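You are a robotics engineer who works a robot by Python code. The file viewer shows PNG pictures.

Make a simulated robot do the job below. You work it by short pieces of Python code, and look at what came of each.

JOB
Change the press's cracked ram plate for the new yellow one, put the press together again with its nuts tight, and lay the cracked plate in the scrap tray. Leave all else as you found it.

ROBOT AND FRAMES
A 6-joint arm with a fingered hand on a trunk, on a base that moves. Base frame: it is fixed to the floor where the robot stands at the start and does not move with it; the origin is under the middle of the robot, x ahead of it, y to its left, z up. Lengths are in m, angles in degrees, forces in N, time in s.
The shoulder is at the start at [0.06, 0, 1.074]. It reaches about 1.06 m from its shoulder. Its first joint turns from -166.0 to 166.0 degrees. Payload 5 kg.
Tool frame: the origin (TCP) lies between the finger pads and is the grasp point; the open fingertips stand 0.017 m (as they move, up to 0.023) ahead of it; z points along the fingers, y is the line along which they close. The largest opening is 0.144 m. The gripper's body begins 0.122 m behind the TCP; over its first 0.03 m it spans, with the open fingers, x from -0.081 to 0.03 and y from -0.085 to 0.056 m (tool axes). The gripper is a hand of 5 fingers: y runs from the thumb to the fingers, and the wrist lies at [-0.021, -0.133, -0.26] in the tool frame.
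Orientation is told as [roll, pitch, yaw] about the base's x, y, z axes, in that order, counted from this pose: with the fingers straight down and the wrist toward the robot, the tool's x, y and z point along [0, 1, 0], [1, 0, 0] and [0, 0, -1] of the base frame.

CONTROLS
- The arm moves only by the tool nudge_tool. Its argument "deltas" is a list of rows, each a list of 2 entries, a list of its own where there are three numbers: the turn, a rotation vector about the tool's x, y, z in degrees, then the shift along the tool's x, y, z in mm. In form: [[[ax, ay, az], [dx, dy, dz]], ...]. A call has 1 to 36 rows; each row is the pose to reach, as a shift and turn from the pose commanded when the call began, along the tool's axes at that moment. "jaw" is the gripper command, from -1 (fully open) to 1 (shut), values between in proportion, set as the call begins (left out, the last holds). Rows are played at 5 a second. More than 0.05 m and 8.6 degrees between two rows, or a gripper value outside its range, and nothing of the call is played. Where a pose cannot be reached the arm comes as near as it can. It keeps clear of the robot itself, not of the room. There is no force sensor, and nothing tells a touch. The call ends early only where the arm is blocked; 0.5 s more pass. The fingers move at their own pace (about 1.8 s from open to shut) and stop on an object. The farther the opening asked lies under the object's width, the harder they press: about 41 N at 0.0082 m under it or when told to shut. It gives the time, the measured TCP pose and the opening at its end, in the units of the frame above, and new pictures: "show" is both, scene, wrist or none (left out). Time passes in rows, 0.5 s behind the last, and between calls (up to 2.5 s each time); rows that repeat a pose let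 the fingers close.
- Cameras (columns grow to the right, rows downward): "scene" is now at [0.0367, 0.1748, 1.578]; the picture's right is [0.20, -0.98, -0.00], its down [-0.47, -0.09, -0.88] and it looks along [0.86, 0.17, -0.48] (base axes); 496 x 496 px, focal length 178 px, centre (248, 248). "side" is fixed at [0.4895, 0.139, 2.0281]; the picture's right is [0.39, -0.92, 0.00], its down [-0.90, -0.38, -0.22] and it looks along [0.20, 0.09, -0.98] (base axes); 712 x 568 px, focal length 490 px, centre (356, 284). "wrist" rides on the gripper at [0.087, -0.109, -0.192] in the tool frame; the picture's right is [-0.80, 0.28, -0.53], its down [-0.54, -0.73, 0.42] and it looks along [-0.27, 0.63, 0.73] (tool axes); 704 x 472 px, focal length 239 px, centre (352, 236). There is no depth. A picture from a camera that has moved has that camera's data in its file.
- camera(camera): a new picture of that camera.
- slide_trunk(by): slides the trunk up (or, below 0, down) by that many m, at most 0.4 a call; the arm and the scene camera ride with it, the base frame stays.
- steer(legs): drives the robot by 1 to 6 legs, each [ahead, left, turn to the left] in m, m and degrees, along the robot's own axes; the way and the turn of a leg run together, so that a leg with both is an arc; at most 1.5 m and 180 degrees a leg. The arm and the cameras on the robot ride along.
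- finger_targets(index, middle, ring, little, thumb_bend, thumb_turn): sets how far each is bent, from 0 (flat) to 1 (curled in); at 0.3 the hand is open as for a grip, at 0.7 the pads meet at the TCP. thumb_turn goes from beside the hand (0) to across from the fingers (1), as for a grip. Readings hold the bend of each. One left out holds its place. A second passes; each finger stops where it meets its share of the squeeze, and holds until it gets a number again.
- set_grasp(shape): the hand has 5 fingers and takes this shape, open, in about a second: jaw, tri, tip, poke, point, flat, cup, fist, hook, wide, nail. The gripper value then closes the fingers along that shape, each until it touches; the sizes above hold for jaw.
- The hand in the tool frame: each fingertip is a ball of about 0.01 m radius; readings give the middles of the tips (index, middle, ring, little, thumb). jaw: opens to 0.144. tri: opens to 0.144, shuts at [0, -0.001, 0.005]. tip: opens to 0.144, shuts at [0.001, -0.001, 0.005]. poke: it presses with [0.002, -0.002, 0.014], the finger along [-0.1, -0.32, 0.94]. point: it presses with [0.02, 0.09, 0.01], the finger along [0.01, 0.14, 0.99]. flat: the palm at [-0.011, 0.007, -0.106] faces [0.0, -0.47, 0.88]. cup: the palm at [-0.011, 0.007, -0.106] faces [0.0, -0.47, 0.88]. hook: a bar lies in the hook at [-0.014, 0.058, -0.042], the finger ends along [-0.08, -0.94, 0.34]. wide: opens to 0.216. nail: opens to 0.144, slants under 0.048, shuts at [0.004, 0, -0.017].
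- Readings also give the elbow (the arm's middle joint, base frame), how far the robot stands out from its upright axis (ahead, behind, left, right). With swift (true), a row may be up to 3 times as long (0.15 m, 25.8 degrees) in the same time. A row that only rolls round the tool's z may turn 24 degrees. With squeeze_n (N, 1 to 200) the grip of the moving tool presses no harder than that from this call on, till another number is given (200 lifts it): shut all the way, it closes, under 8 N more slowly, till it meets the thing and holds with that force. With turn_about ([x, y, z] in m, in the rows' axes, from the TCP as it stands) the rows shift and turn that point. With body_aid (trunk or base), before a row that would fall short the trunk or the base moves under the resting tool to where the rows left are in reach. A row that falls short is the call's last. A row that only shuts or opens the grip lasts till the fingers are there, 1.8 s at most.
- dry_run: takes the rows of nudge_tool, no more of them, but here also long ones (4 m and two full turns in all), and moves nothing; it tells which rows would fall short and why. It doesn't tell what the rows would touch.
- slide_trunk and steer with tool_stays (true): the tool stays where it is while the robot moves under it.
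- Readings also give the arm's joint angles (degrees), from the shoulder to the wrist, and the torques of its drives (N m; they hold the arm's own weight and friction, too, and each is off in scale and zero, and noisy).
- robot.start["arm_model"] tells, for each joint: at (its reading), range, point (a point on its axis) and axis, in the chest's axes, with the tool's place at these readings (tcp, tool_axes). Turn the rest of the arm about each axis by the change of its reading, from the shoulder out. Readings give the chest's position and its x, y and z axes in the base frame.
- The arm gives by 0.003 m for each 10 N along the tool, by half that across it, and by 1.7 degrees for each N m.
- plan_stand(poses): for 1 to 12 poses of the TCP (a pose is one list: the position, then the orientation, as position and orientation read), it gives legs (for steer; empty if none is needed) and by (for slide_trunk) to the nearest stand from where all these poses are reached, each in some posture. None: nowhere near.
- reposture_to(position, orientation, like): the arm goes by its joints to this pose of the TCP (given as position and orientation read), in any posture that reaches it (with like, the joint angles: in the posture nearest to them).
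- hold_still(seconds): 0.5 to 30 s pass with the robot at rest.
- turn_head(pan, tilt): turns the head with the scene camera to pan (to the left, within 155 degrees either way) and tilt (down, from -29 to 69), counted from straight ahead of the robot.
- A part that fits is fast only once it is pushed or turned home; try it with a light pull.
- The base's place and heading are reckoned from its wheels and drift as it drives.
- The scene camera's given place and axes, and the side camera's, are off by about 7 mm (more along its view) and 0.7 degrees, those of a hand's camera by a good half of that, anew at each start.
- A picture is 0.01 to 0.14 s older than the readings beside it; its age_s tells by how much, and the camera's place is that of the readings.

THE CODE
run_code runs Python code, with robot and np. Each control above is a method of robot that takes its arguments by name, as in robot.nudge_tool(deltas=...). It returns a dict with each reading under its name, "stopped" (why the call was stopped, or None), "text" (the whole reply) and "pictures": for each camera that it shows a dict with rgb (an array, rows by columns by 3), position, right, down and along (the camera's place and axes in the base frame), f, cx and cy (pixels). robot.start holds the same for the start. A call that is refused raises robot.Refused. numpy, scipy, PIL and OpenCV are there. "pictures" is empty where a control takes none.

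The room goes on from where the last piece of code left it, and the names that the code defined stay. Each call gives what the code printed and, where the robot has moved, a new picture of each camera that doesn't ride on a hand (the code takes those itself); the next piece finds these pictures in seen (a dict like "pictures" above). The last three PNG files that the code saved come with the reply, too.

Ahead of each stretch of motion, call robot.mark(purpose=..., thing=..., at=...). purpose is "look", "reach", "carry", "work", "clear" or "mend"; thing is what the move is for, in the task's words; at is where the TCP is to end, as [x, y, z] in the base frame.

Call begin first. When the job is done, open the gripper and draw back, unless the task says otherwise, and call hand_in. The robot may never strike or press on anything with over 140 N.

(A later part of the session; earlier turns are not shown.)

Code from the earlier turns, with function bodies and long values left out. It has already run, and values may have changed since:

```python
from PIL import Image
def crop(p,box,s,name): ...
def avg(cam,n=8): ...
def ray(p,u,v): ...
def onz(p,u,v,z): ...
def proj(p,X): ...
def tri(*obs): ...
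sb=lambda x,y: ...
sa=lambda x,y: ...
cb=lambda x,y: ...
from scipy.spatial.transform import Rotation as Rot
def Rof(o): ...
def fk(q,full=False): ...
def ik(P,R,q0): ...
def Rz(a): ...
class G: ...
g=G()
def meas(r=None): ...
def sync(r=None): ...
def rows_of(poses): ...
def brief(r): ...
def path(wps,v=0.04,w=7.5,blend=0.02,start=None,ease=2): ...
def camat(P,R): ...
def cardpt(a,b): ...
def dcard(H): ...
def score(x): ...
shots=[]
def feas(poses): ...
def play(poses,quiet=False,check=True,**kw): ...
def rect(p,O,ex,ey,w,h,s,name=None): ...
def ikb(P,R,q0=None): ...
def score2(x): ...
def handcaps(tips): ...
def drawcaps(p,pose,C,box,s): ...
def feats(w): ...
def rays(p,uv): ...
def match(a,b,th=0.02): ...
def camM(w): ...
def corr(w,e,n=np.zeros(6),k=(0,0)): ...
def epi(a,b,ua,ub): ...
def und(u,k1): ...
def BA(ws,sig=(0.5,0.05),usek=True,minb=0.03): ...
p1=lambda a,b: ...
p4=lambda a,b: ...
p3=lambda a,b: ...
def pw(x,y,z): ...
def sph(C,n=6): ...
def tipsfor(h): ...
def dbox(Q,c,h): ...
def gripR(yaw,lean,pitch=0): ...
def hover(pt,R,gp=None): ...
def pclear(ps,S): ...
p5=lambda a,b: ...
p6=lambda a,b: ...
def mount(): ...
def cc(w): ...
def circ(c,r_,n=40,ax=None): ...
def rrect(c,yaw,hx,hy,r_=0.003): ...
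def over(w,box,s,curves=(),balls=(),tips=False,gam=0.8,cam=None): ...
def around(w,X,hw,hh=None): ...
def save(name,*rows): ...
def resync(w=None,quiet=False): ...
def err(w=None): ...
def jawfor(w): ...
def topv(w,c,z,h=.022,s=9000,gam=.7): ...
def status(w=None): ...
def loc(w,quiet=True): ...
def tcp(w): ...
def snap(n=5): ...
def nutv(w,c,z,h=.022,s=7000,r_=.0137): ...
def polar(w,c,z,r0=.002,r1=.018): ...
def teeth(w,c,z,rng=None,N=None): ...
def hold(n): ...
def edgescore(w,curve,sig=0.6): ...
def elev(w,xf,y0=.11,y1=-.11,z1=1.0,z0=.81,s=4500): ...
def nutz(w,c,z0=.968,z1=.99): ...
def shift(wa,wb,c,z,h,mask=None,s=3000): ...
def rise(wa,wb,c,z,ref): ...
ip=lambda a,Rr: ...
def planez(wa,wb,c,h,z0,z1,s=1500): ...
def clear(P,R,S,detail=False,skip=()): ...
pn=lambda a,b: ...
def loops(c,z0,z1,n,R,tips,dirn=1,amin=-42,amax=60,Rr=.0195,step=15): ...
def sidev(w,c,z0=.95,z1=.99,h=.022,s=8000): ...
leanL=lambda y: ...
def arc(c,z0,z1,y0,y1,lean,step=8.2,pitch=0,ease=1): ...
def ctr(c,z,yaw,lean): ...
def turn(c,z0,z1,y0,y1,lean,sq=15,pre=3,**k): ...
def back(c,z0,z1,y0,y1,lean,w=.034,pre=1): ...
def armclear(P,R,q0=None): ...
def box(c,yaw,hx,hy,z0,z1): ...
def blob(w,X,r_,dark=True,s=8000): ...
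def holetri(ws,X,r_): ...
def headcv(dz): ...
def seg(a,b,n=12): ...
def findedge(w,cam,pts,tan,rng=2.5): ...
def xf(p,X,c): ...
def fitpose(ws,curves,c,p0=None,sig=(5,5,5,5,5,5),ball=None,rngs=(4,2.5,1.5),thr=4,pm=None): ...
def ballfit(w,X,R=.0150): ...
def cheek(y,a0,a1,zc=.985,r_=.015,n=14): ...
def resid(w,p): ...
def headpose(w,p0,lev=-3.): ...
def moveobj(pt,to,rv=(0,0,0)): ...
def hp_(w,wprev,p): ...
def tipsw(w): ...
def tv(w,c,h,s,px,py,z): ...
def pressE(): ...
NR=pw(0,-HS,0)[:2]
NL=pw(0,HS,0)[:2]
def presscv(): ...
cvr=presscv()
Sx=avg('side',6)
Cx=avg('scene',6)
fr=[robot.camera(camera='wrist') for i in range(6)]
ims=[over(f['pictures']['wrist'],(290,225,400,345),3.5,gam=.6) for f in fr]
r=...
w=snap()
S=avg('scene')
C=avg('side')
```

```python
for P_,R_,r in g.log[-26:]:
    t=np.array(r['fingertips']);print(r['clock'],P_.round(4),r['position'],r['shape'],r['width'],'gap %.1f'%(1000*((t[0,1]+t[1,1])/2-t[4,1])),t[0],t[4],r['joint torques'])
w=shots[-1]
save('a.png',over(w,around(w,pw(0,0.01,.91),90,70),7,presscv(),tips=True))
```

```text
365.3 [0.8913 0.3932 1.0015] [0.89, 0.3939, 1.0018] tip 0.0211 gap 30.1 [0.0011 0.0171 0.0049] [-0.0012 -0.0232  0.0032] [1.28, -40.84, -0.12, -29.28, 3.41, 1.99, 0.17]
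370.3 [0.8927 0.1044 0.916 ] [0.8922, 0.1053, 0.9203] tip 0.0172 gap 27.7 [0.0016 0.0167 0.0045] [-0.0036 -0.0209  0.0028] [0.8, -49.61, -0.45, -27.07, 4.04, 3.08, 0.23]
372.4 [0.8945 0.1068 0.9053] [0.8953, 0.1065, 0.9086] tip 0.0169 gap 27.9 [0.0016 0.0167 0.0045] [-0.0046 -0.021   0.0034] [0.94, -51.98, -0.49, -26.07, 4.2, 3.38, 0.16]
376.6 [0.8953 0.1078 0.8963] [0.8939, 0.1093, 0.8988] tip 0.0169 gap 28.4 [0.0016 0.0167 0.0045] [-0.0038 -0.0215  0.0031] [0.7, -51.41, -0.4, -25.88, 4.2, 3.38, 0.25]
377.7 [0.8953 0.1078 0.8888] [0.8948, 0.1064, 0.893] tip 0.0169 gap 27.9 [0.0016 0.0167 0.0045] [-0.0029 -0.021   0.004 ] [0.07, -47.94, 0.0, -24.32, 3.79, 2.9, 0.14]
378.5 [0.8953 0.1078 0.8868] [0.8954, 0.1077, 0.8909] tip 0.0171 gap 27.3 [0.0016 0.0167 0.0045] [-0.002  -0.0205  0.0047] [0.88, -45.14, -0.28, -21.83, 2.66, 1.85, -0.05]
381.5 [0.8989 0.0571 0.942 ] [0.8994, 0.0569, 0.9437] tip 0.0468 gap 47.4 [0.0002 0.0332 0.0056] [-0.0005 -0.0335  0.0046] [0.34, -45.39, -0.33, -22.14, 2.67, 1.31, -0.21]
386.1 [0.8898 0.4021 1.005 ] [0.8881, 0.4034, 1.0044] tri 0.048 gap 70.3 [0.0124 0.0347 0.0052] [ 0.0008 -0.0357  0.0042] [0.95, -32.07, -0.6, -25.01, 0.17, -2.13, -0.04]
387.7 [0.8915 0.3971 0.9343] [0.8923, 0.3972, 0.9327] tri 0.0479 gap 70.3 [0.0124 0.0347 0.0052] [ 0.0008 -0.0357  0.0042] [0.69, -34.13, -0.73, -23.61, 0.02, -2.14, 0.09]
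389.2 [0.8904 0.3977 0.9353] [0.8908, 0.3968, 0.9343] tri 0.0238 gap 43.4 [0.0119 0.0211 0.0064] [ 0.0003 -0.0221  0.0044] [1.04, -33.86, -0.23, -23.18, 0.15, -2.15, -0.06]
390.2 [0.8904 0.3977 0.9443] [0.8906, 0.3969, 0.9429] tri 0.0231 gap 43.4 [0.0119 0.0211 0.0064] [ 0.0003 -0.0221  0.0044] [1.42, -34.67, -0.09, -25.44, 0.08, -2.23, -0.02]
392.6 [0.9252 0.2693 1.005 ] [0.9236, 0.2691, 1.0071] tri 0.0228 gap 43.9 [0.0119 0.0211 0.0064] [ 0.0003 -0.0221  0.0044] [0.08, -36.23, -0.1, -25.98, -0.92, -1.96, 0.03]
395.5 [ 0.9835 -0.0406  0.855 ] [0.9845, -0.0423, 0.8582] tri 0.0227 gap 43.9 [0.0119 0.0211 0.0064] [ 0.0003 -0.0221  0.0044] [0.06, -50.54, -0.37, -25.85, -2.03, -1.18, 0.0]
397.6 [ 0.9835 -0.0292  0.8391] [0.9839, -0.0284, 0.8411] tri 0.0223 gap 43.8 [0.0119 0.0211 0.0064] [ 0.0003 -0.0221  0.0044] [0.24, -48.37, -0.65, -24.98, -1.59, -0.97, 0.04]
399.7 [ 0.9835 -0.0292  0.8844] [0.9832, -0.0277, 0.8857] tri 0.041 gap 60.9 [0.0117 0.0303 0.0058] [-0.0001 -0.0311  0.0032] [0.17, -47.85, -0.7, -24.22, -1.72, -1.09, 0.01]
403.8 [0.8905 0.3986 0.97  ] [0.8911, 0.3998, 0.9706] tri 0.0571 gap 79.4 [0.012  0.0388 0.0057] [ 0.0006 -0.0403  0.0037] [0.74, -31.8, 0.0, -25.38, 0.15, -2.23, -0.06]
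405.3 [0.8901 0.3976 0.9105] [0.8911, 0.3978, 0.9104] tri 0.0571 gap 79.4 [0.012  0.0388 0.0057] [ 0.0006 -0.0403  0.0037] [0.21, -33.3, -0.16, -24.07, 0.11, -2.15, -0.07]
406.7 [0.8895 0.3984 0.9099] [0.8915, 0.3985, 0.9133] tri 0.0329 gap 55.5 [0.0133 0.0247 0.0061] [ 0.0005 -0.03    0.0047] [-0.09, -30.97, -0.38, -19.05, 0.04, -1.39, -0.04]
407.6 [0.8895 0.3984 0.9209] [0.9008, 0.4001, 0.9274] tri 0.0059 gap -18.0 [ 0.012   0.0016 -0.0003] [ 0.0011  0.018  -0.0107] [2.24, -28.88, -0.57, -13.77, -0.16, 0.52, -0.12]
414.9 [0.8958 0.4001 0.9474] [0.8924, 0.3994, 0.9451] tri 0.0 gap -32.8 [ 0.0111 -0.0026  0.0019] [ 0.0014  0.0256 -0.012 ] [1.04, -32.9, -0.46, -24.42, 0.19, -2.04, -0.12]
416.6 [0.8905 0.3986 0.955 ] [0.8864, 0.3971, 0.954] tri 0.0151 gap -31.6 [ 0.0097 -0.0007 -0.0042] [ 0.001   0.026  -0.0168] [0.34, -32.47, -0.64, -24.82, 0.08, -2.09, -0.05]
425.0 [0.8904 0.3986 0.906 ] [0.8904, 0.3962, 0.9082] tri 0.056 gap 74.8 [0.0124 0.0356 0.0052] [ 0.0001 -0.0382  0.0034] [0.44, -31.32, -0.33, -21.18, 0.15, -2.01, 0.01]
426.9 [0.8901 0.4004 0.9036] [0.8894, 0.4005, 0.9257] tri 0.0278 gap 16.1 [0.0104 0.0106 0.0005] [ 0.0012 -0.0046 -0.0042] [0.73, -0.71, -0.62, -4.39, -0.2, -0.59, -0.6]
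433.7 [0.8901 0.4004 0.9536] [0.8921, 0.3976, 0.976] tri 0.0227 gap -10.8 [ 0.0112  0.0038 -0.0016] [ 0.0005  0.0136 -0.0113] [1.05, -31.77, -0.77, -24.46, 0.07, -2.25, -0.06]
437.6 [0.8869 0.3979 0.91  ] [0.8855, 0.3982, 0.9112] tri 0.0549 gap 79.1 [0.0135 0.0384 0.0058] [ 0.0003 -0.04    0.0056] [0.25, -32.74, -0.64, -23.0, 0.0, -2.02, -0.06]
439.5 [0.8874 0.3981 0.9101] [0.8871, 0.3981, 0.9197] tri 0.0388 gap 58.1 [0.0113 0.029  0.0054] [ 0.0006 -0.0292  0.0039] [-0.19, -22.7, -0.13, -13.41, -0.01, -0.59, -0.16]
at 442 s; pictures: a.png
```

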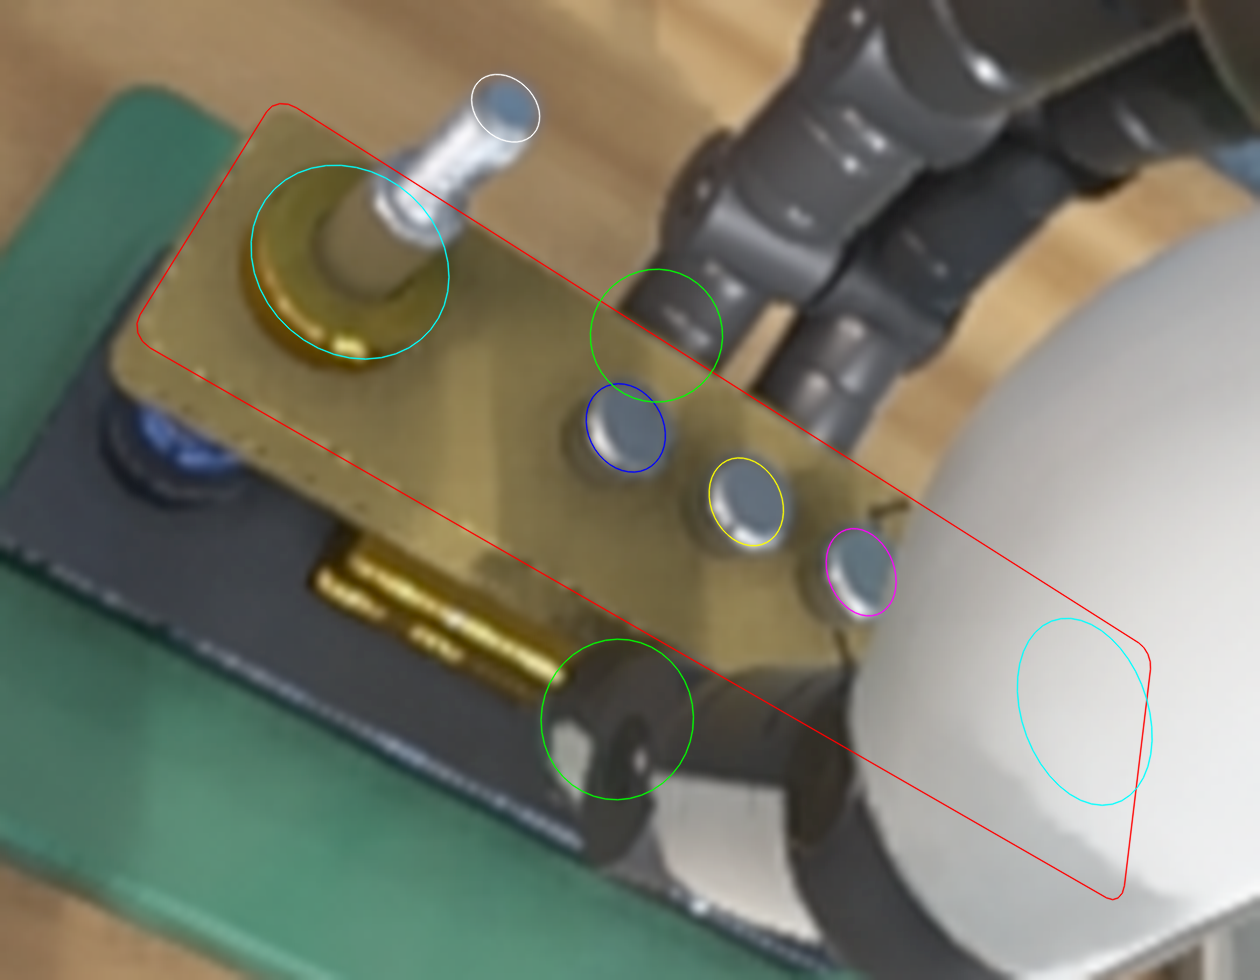

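```python
for P_,R_,r in g.log[-20:]:
    t=np.array(r['fingertips']);print(r['clock'],r['position'],r['orientation'],r['width'],t[1],t[2],t[3],r['bend'],r['joint torques'])
w=shots[-1]
P,R=tcp(w)
for nm,X in [('studR',[*NR,.966]),('studL',[*NL,.966]),('bushR',[*NR,.924])]:
    print(nm,(R.T@(np.array(X)-P)).round(4))
crop(C,(290,130,400,250),9,'c.png');crop(S,(255,260,335,330),12,'s.png')
```

```text
381.5 [0.8994, 0.0569, 0.9437] [42.3, -0.1, 4.5] 0.0468 [-0.0121 -0.0055 -0.067 ] [-0.0357 -0.011  -0.0795] [-0.0509 -0.0118 -0.088 ] [0.57, 0.93, 0.95, 0.96, 0.57, 1.0] [0.34, -45.39, -0.33, -22.14, 2.67, 1.31, -0.21]
386.1 [0.8881, 0.4034, 1.0044] [-0.5, -0.2, 4.2] 0.048 [-0.0118  0.0346  0.0061] [-0.0357 -0.011  -0.0795] [-0.0509 -0.0118 -0.088 ] [0.56, 0.56, 0.95, 0.96, 0.57, 1.0] [0.95, -32.07, -0.6, -25.01, 0.17, -2.13, -0.04]
387.7 [0.8923, 0.3972, 0.9327] [-0.2, 0.0, 4.3] 0.0479 [-0.0118  0.0346  0.0061] [-0.0357 -0.011  -0.0795] [-0.0509 -0.0118 -0.088 ] [0.56, 0.56, 0.95, 0.96, 0.57, 1.0] [0.69, -34.13, -0.73, -23.61, 0.02, -2.14, 0.09]
389.2 [0.8908, 0.3968, 0.9343] [-0.2, -0.1, 4.3] 0.0238 [-0.0133  0.0215  0.0042] [-0.0363 -0.0101 -0.0832] [-0.051  -0.0109 -0.0929] [0.63, 0.63, 0.97, 0.98, 0.63, 1.0] [1.04, -33.86, -0.23, -23.18, 0.15, -2.15, -0.06]
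390.2 [0.8906, 0.3969, 0.9429] [-0.2, 0.0, 4.3] 0.0231 [-0.0133  0.0215  0.0042] [-0.0348 -0.0065 -0.0933] [-0.0533 -0.0079 -0.1005] [0.63, 0.63, 1.0, 1.0, 0.63, 1.0] [1.42, -34.67, -0.09, -25.44, 0.08, -2.23, -0.02]
392.6 [0.9236, 0.2691, 1.0071] [0.0, -0.1, -27.4] 0.0228 [-0.0125  0.0224  0.0056] [-0.0348 -0.0065 -0.0933] [-0.0533 -0.0079 -0.1005] [0.63, 0.63, 1.0, 1.0, 0.63, 1.0] [0.08, -36.23, -0.1, -25.98, -0.92, -1.96, 0.03]
395.5 [0.9845, -0.0423, 0.8582] [0.5, -0.4, -82.2] 0.0227 [-0.0125  0.0224  0.0056] [-0.0348 -0.0065 -0.0933] [-0.0533 -0.0079 -0.1005] [0.63, 0.63, 1.0, 1.0, 0.63, 1.0] [0.06, -50.54, -0.37, -25.85, -2.03, -1.18, 0.0]
397.6 [0.9839, -0.0284, 0.8411] [0.5, -0.5, -82.2] 0.0223 [-0.012   0.0222  0.0051] [-0.0348 -0.0065 -0.0933] [-0.0515 -0.0084 -0.0998] [0.64, 0.64, 1.0, 1.0, 0.63, 1.0] [0.24, -48.37, -0.65, -24.98, -1.59, -0.97, 0.04]
399.7 [0.9832, -0.0277, 0.8857] [0.5, -0.4, -82.2] 0.041 [-0.0118  0.0292  0.0045] [-0.0351 -0.0096 -0.0797] [-0.0505 -0.0119 -0.0877] [0.59, 0.59, 0.95, 0.96, 0.58, 1.0] [0.17, -47.85, -0.7, -24.22, -1.72, -1.09, 0.01]
403.8 [0.8911, 0.3998, 0.9706] [-0.2, 0.1, 4.1] 0.0571 [-0.0118  0.0394  0.0058] [-0.0351 -0.0096 -0.0797] [-0.0505 -0.0119 -0.0877] [0.54, 0.54, 0.95, 0.96, 0.55, 1.0] [0.74, -31.8, 0.0, -25.38, 0.15, -2.23, -0.06]
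405.3 [0.8911, 0.3978, 0.9104] [-0.2, 0.1, 4.1] 0.0571 [-0.0118  0.0394  0.0058] [-0.0351 -0.0096 -0.0797] [-0.0505 -0.0119 -0.0877] [0.54, 0.54, 0.95, 0.96, 0.55, 1.0] [0.21, -33.3, -0.16, -24.07, 0.11, -2.15, -0.07]
406.7 [0.8915, 0.3985, 0.9133] [-0.2, 0.0, 4.0] 0.0329 [-0.0111  0.0262  0.0056] [-0.0351 -0.0096 -0.0797] [-0.0518 -0.0119 -0.0879] [0.61, 0.61, 0.95, 0.96, 0.6, 1.0] [-0.09, -30.97, -0.38, -19.05, 0.04, -1.39, -0.04]
407.6 [0.9008, 0.4001, 0.9274] [-0.1, -1.5, 4.3] 0.0059 [-0.0154 -0.0016 -0.0034] [-0.0356 -0.0092 -0.0907] [-0.0529 -0.0076 -0.0978] [0.73, 0.74, 1.0, 1.0, 0.77, 1.0] [2.24, -28.88, -0.57, -13.77, -0.16, 0.52, -0.12]
414.9 [0.8924, 0.3994, 0.9451] [-0.2, -1.0, 4.0] 0.0 [-0.0137 -0.0117 -0.0044] [-0.036  -0.0056 -0.0934] [-0.0527 -0.0068 -0.101 ] [0.73, 0.75, 1.0, 1.0, 0.82, 1.0] [1.04, -32.9, -0.46, -24.42, 0.19, -2.04, -0.12]
416.6 [0.8864, 0.3971, 0.954] [0.5, 0.4, 3.8] 0.0151 [-0.0139 -0.0105 -0.0142] [-0.036  -0.0096 -0.0786] [-0.0518 -0.0116 -0.0877] [0.74, 0.77, 0.95, 0.96, 0.81, 1.0] [0.34, -32.47, -0.64, -24.82, 0.08, -2.09, -0.05]
425.0 [0.8904, 0.3962, 0.9082] [-0.1, -1.3, 4.4] 0.056 [-0.0129  0.0376  0.0042] [-0.036  -0.0096 -0.0786] [-0.0518 -0.0116 -0.0877] [0.56, 0.55, 0.95, 0.96, 0.55, 1.0] [0.44, -31.32, -0.33, -21.18, 0.15, -2.01, 0.01]
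426.9 [0.8894, 0.4005, 0.9257] [0.4, -2.4, 4.1] 0.0278 [-0.013   0.0123 -0.0006] [-0.0352 -0.0101 -0.0906] [-0.0527 -0.0093 -0.0975] [0.71, 0.7, 1.0, 1.0, 0.83, 1.0] [0.73, -0.71, -0.62, -4.39, -0.2, -0.59, -0.6]
433.7 [0.8921, 0.3976, 0.976] [-0.2, -2.2, 4.1] 0.0227 [-0.0138  0.0019 -0.0095] [-0.0348 -0.0103 -0.0786] [-0.0516 -0.0115 -0.088 ] [0.73, 0.74, 0.95, 0.96, 0.8, 1.0] [1.05, -31.77, -0.77, -24.46, 0.07, -2.25, -0.06]
437.6 [0.8855, 0.3982, 0.9112] [0.4, 0.1, 3.2] 0.0549 [-0.0133  0.0399  0.0044] [-0.0348 -0.0103 -0.0786] [-0.0516 -0.0115 -0.088 ] [0.54, 0.54, 0.95, 0.96, 0.55, 1.0] [0.25, -32.74, -0.64, -23.0, 0.0, -2.02, -0.06]
439.5 [0.8871, 0.3981, 0.9197] [0.5, -0.1, 3.2] 0.0388 [-0.0117  0.0287  0.0054] [-0.0348 -0.0078 -0.0882] [-0.0517 -0.0105 -0.0958] [0.6, 0.59, 0.99, 1.0, 0.59, 1.0] [-0.19, -22.7, -0.13, -13.41, -0.01, -0.59, -0.16]
studR [-0.0615 -0.0003 -0.056 ]
studL [ 0.0625 -0.0005 -0.055 ]
bushR [-0.0618 -0.0002 -0.014 ]
at 442 s; pictures: c.png, s.png
```

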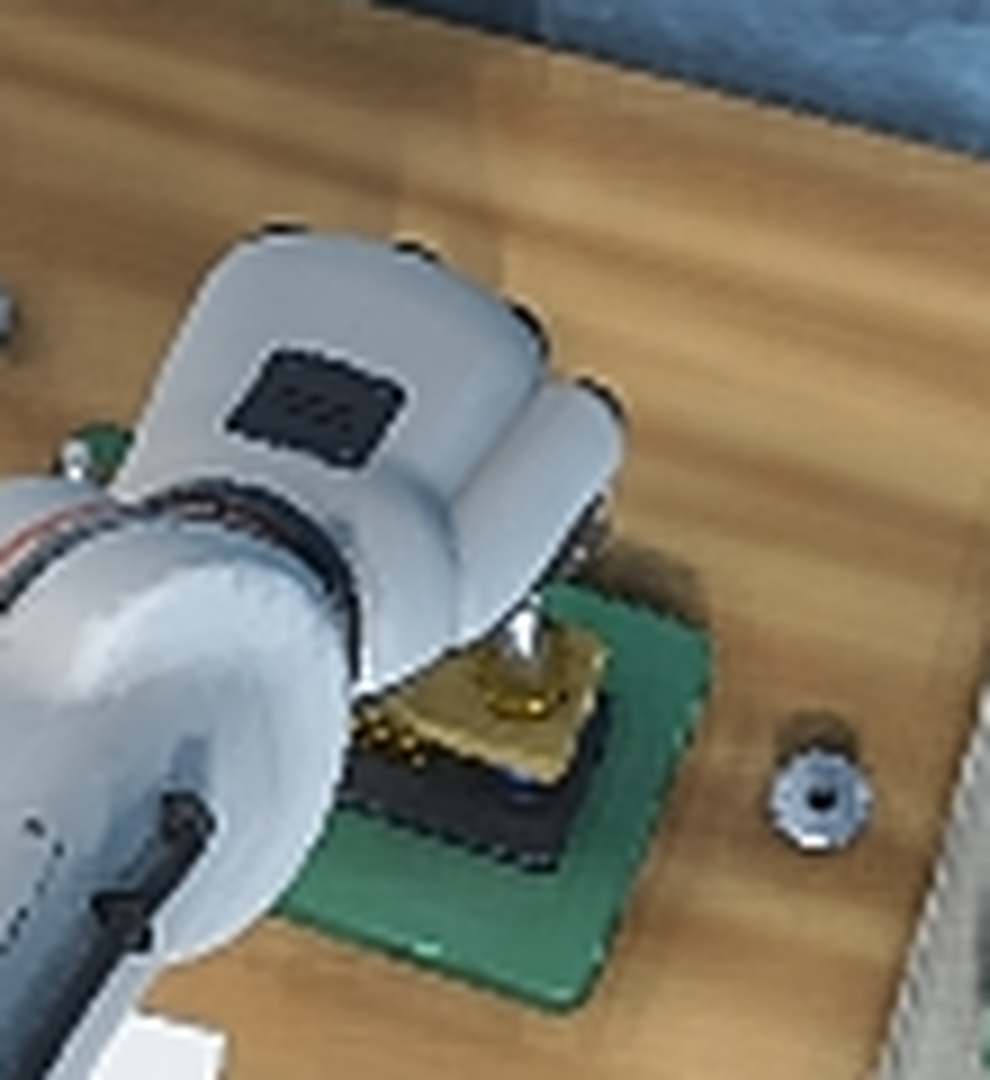

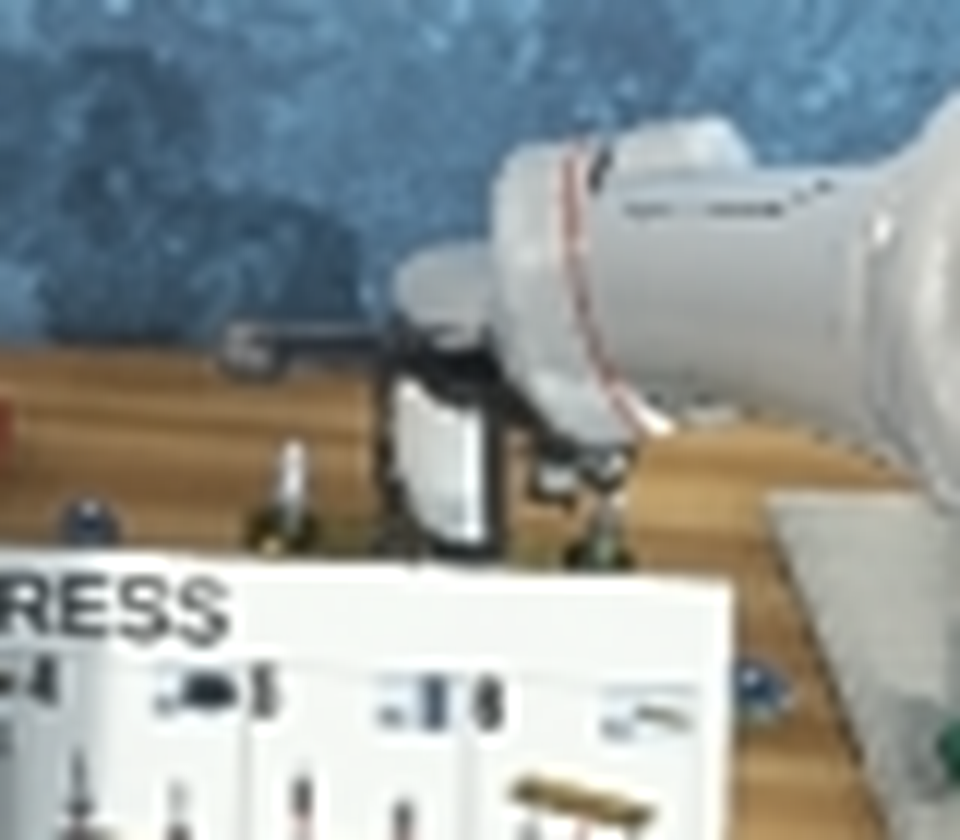

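```python
def jac(r):
    q=np.array(r['joint angles'],float);A=np.array(r['chest axes']).T
    P0,R0_=fk(q)[:2];J=[]
    for i in range(7):
        q2=q.copy();q2[i]+=.01;P1,R1=fk(q2)[:2]
        J.append(np.r_[A@(P1-P0),A@Rot.from_matrix(R1@R0_.T).as_rotvec()]/np.radians(.01))
    return np.array(J)
def wrench(r,t0):
    J=jac(r);d=np.array(r['joint torques'])-t0;W=1/np.array([.6,1.,.4,.7,.12,.12,.08])
    A_=np.r_[-J*W[:,None],np.diag([1/15,1/15,1/50,1/2,1/2,1/1])];b_=np.r_[d*W,np.zeros(6)]
    return np.linalg.lstsq(A_,b_,rcond=None)[0]
t0=np.array([.4,-33.3,-.3,-23.9,.1,-2.12,-.05])
for P_,R_,r in g.log[-10:]+[(0,0,shots[-1]['r'])]:
    print(r['clock'],wrench(r,t0).round(2))
```

```text
405.3 [-0.43 -0.29 -0.09  0.01 -0.11 -0.05]
406.7 [ 8.62 -0.03  5.17  0.12  2.1   0.41]
407.6 [18.06  4.84  7.58 -0.37  2.71  0.49]
414.9 [-2.4   1.29 -0.28 -0.55 -0.82 -0.5 ]
416.6 [-4.18 -0.69  0.04  0.23 -1.11 -0.01]
425.0 [ 3.48  0.43  4.7  -0.28  1.43  0.1 ]
426.9 [-14.3   -0.33  57.65  -1.53   2.48  -0.99]
433.7 [-4.89  0.51  1.53 -0.13 -0.87 -0.18]
437.6 [ 1.35 -0.35  1.25  0.29  0.43  0.24]
439.5 [ 6.9  -0.29 19.31 -0.14  2.53  0.29]
442.1 [ 2.86 -0.68  1.9   0.35  0.63  0.4 ]
at 442 s; pictures: none, as the robot has not moved
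```

```python
robot.mark(purpose='carry',thing='cracked ram plate',at=[0.787,0.018,0.845])
Wq0=shots[-1]
play(path([(g.P+[0,0,.006],g.R)],v=.002,ease=1))
w=snap();status(w);print(w['r']['bend'],w['r']['width'])
def shz(cv,dz): return [c+[0,0,dz] for c in cv]
save('a.png',[over(Wq0,around(Wq0,pw(0,0.03,.91),70,60),5,presscv()),over(w,around(w,pw(0,0.03,.91),70,60),5,presscv())])
```

```text
t 443.0 pos [0.8852 0.3976 0.915 ] ori [0.4, 0.1, 3.2] w 0.0342 err mm [-2.2 -0.5 -1.1] deg [-0.   0.1  0. ] stop None
err [-0.5   0.27 -1.56] [ 0.06  0.08 -0.07] tips [0.0129, 0.0292, 0.0065] [0.0002, -0.0282, 0.004] mid [0.887  0.399  0.9094] dz -2.3 gap 56.8 ang 0.6 tq [0.48, -34.07, -0.96, -24.34, 0.13, -1.94, -0.02]
[0.59, 0.6, 0.96, 0.97, 0.6, 1.0] 0.0342
at 443 s; pictures: scene, side, a.png
```

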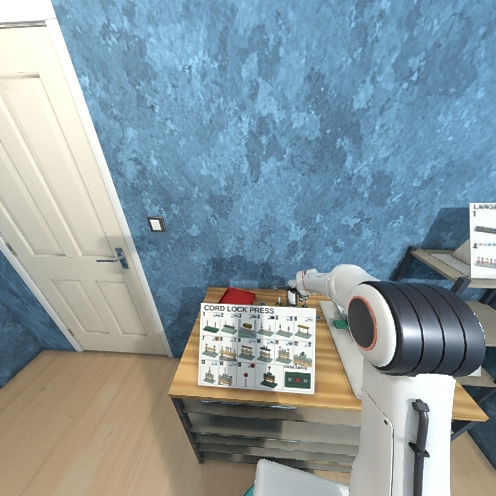

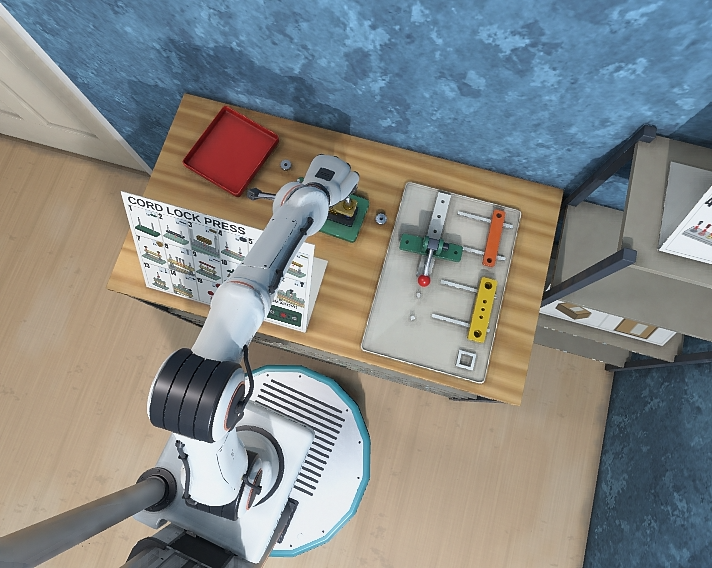

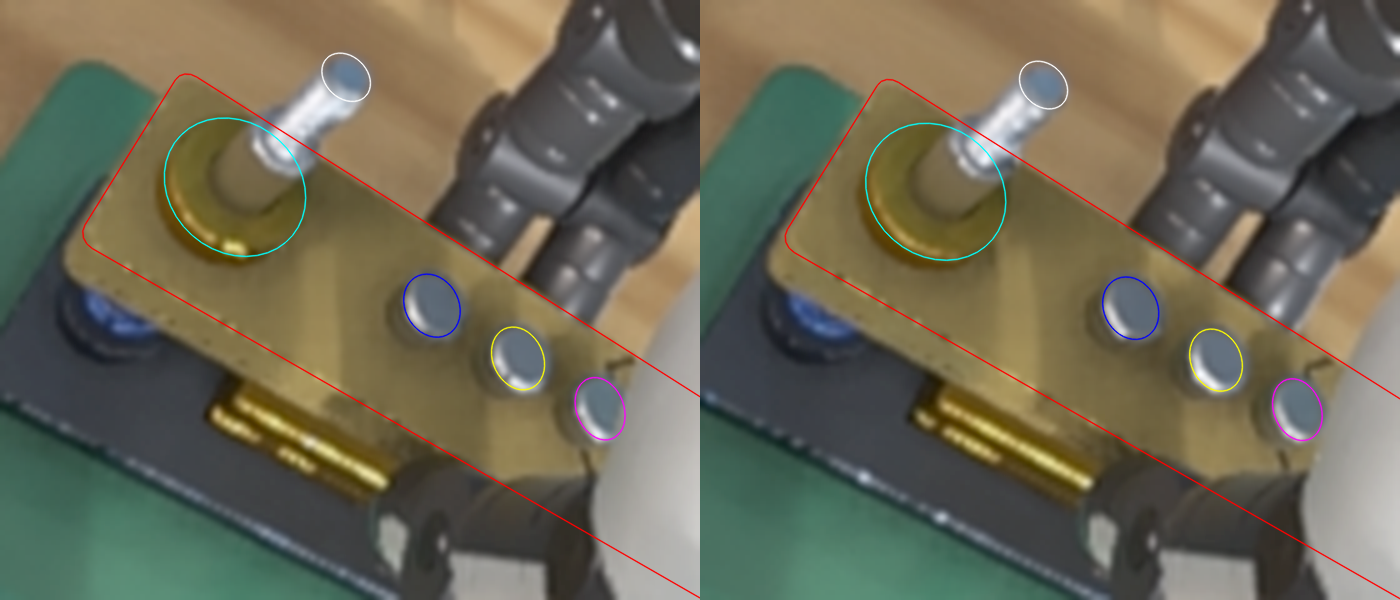

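```python
robot.mark(purpose='mend',thing='cracked ram plate',at=[0.8868,0.398,0.912])
Rg=gripR(0,-12,0)
tg=hover(pw(0,0,.9062),Rg)
print(armclear(*tg),armclear(g.P,g.R))
tg=(tg[0]+[.0005,0,.0005],tg[1])
play(path([tg],v=.004,w=4,ease=1))
w=snap();status(w);print(w['r']['bend'],w['r']['width'])
save('a.png',[over(w,around(w,pw(0,0.0,.91),110,80),5,presscv(),tips=True)])
S=avg('scene');crop(S,(255,260,335,330),12,'s.png')
```

```text
(0.037, array([-14.0235,  21.3537,   0.    , 106.0461, -51.1086,  26.5676,  36.6692]), np.float64(0.0)) (0.041, array([ -7.6445,  19.9067,   0.    , 107.1826, -12.4495,  18.5449,   6.3958]), np.float64(0.0))
t 444.5 pos [0.8865 0.3984 0.9131] ori [-11.9, 0.0, 3.0] w 0.0342 err mm [-0.8 -0.6  1.4] deg [ 0.1  0.  -0.2] stop None
err [ 0.82 -0.29  0.82] [ 0.16 -0.03 -0.26] tips [0.0125, 0.0279, 0.0053] [-0.0003, -0.0288, 0.0037] mid [0.8878 0.3979 0.9079] dz -2.0 gap 56.8 ang 0.3 tq [0.68, -30.1, -0.42, -19.9, -0.35, -1.04, -0.03]
[0.59, 0.6, 0.96, 0.97, 0.6, 1.0] 0.0342
at 444 s; pictures: scene, side, a.png, s.png
```

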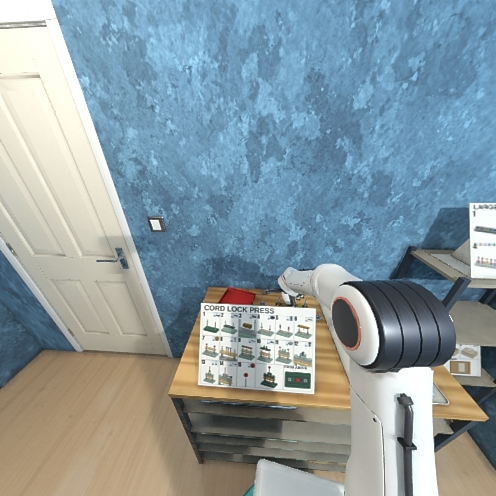

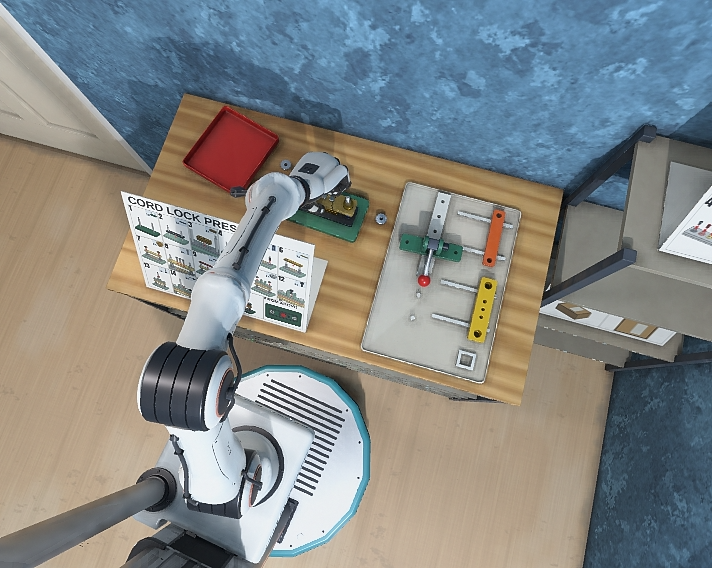

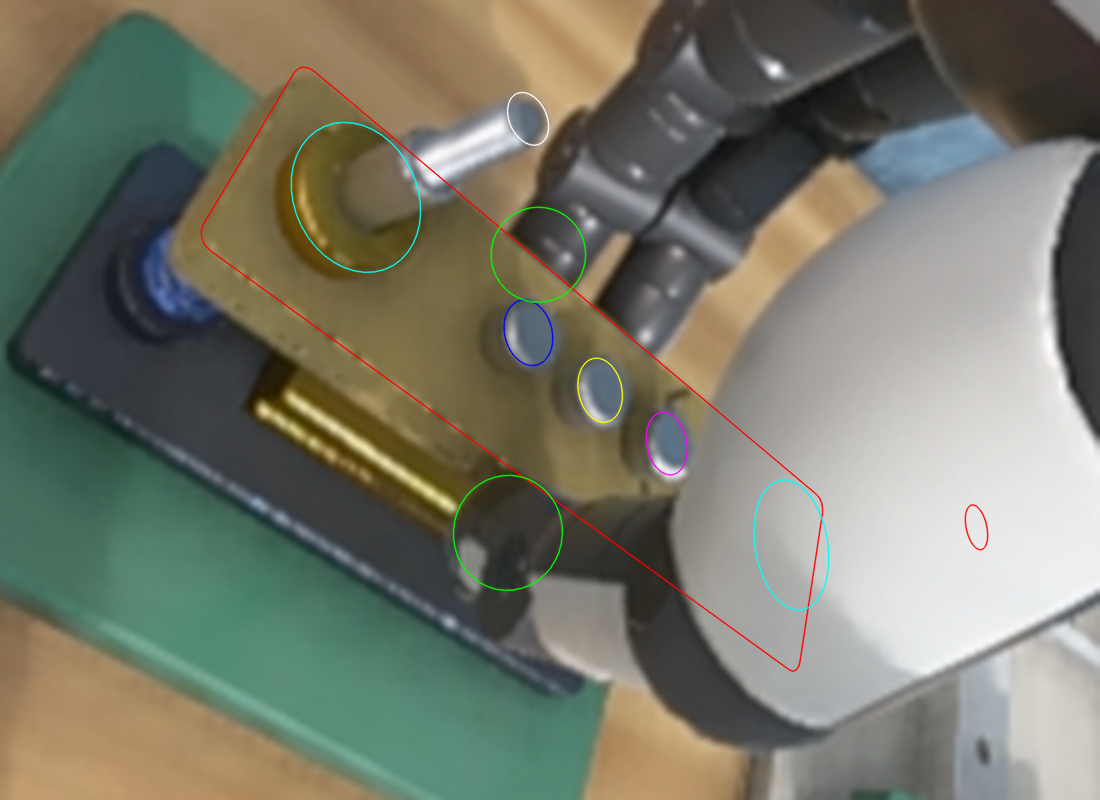

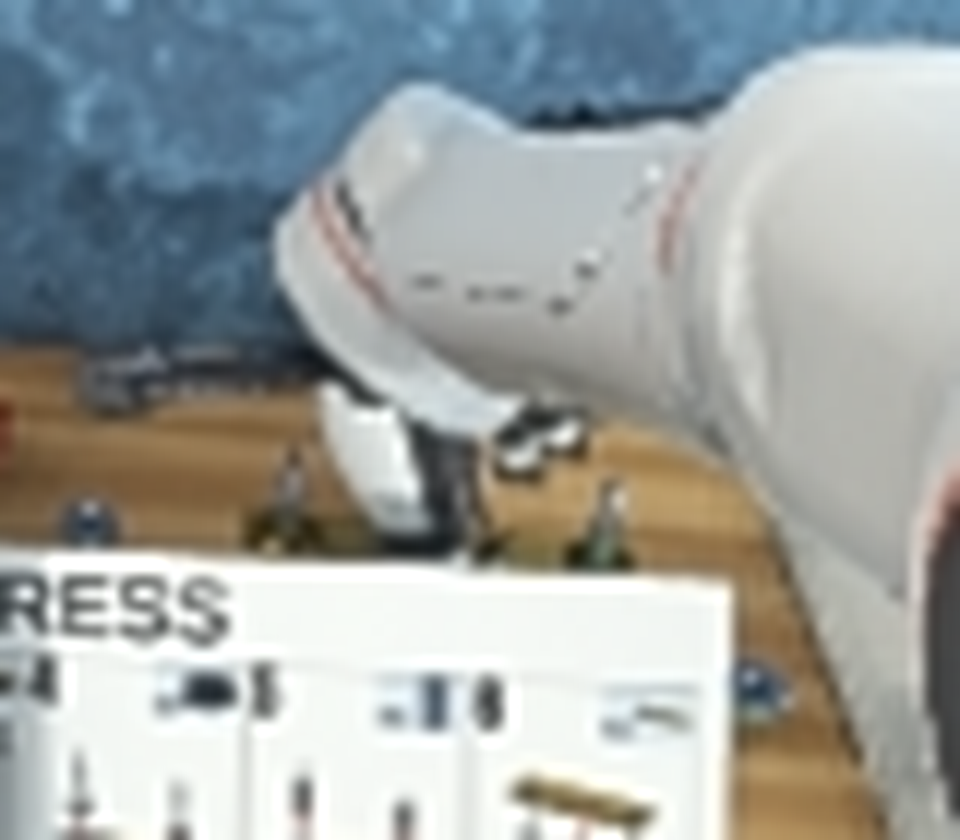

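```python
robot.mark(purpose='reach',thing='cracked ram plate',at=[0.8868,0.398,0.912])
play([(g.P+[0,0,-.0005],g.R)],jaw=jawfor(.027),squeeze_n=26)
r=g.r;print(r['bend'],r['width'],r['joint torques'],r['fingertips'])
w=snap();status(w);print(w['r']['bend'],w['r']['width'])
save('a.png',[over(w,around(w,pw(0,0.0,.91),110,80),5,presscv(),tips=True)])
```

```text
t 445.4 pos [0.8863 0.3987 0.9126] ori [-11.8, 0.1, 3.0] w 0.0312 err mm [-1.  -0.3  1.4] deg [ 0.2  0.1 -0.2] stop None
[0.61, 0.61, 1.0, 1.0, 0.62, 1.0] 0.0312 [0.5, -33.51, -0.93, -23.37, -0.4, -1.53, 0.06] [[0.0128, 0.0259, 0.0046], [-0.0118, 0.0258, 0.0047], [-0.036, -0.0075, -0.0879], [-0.0505, -0.0094, -0.0966], [0.0003, -0.0249, 0.004]]
err [ 0.06 -0.02  0.02] [ 0.21  0.14 -0.28] tips [0.0128, 0.0259, 0.0046] [0.0003, -0.0249, 0.004] mid [0.8879 0.3985 0.9069] dz -0.8 gap 50.8 ang -0.2 tq [0.5, -33.51, -0.93, -23.37, -0.4, -1.53, 0.06]
[0.61, 0.61, 1.0, 1.0, 0.62, 1.0] 0.0312
at 445 s; pictures: scene, side, a.png
```

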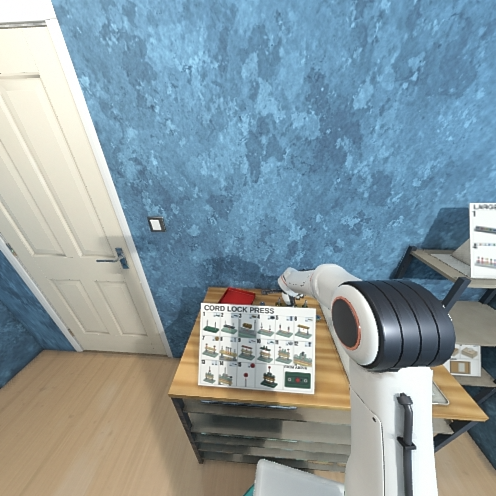

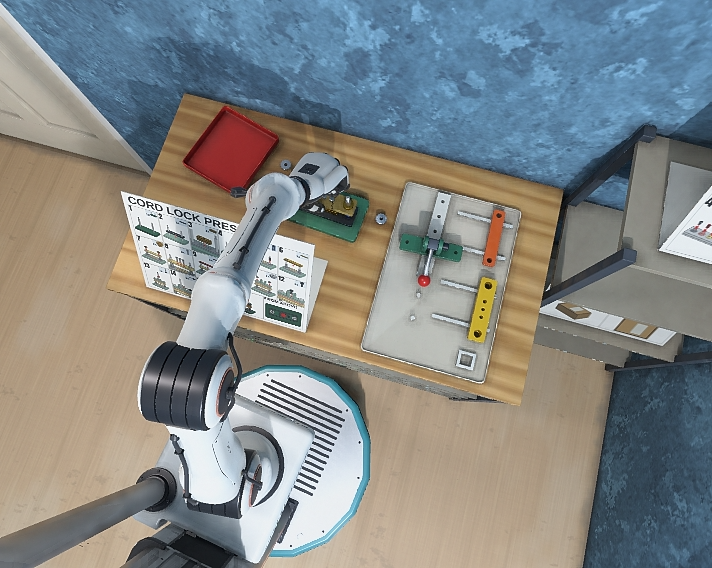

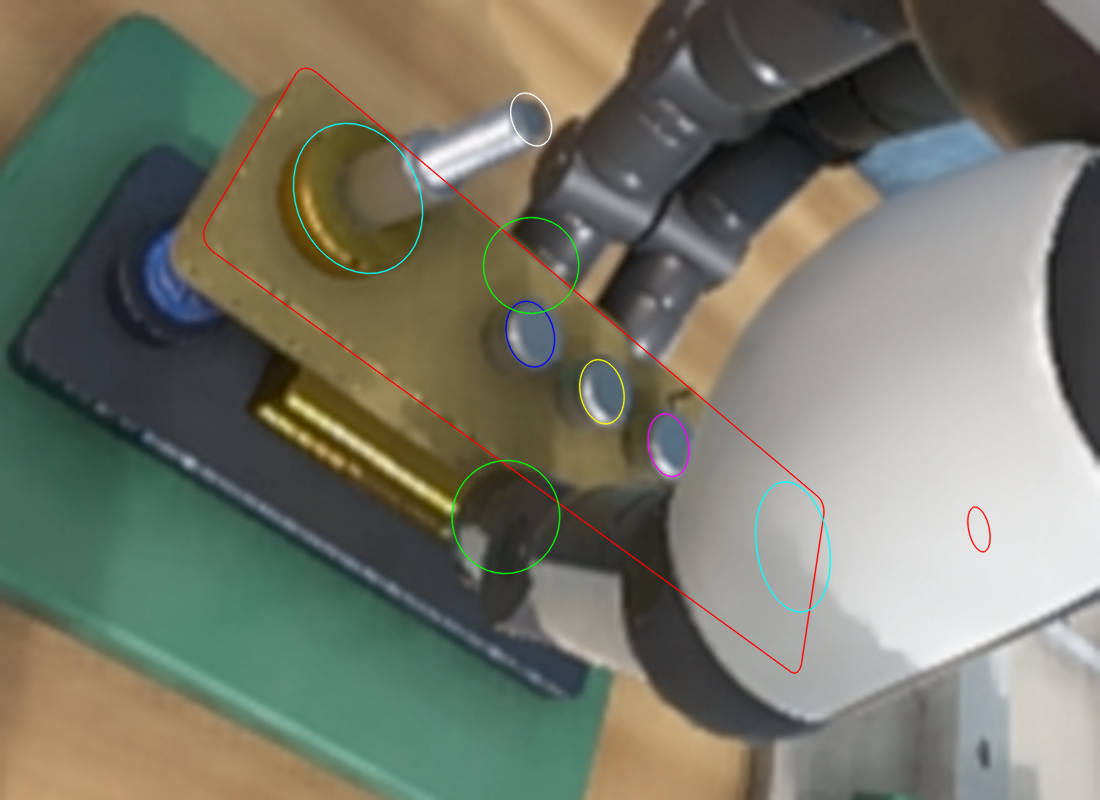

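```python
robot.mark(purpose='carry',thing='cracked ram plate',at=[0.787,0.018,0.845])
Wq1=shots[-1]
play(path([(g.P+[0,0,.016],g.R)],v=.005,ease=1))
w=snap();status(w);print(w['r']['bend'],w['r']['width'])
def platecv(): return presscv()[:5]
dz=tcp(w)[0][2]-tcp(Wq1)[0][2];print(dz)
save('a.png',[over(w,around(w,pw(0,0.0,.92),110,80),5,shz(platecv(),dz)+presscv()[5:6],tips=True)])
```

```text
t 446.8 pos [0.8868 0.3992 0.9298] ori [-11.7, -0.3, 3.0] w 0.0272 err mm [-0.5  0.2  2.6] deg [ 0.3 -0.3 -0.2] stop None
err [0.21 0.19 1.74] [ 0.31 -0.18 -0.28] tips [0.013, 0.0251, 0.0059] [0.0003, -0.0249, 0.004] mid [0.8873 0.3983 0.9242] dz -1.3 gap 49.1 ang -1.0 tq [0.49, -29.44, -0.77, -19.78, -0.34, -0.9, -0.03]
[0.61, 0.63, 0.95, 0.96, 0.62, 1.0] 0.0272
0.01771815110292918
at 449 s; pictures: scene, side, a.png
```

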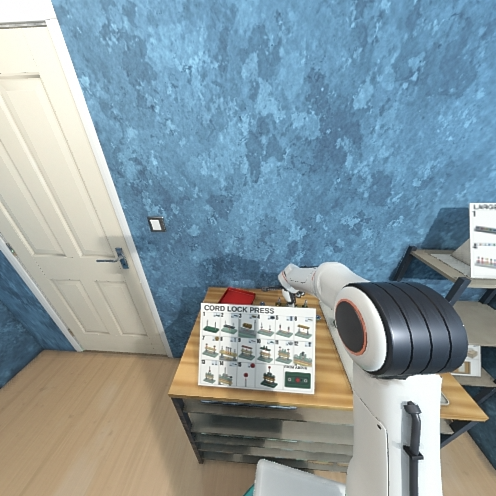

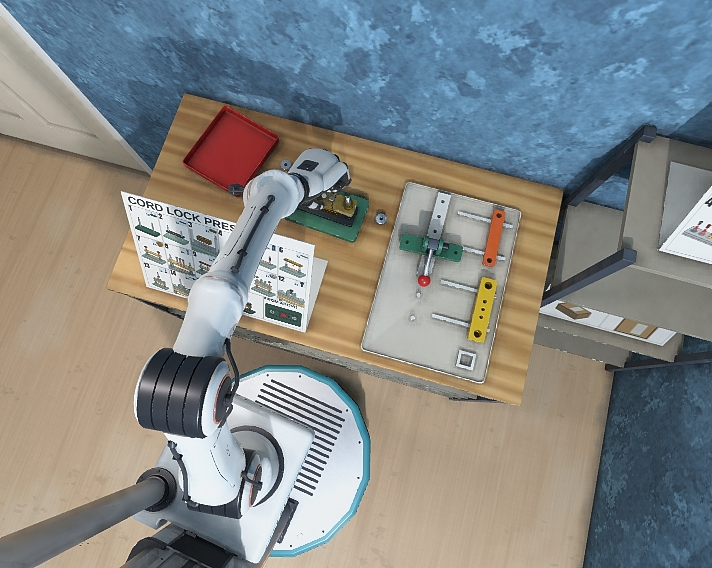

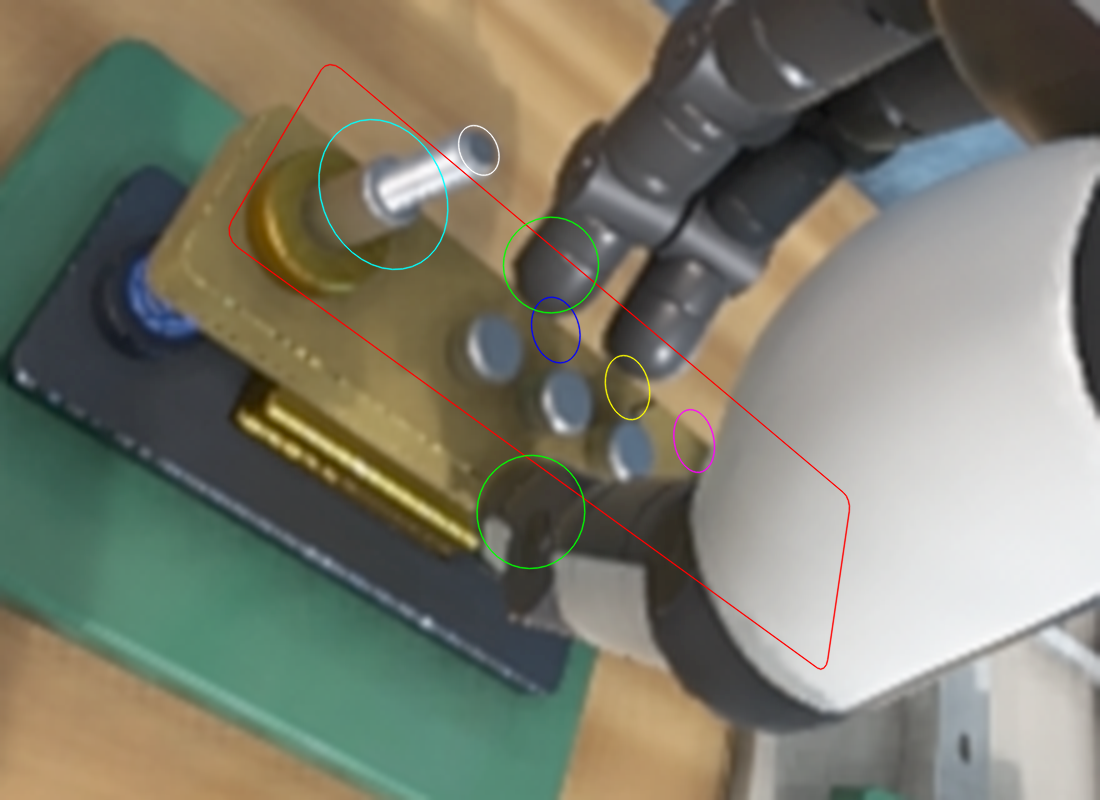

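```python
Wq2=shots[-1]
w=Wq2
save('a.png',over(w,around(w,pw(0,0.025,.905),75,62),9,[],gam=.75))
# rectified views on z planes
ims=[]
for w_ in (Wq0,Wq2):
    cm=cc(w_)
    row=[]
    for z in (.916,):
        O=pw(.04,.10,z);ex=-(pw(0,1,0)-pw(0,0,0));ey=-(pw(1,0,0)-pw(0,0,0))
        im=rect(cm,O,ex,ey,.15,.08,9000);im=((im/255.)**.75*255).astype(np.uint8).copy()
        for x in (-.02,0,.02): im[int((.04-x)*9000),::6]=(255,0,0)
        for y in (.08,.062,0): im[::6,int((.1-y)*9000)]=(255,0,0)
        row.append(im)
    ims.append(row)
save('b.png',*ims)
print(cc(Wq0)['position'],cc(Wq2)['position'])
```

```text
[0.7723 0.4827 1.104 ] [0.7706 0.5224 1.0985]
at 449 s; pictures: a.png, b.png
```

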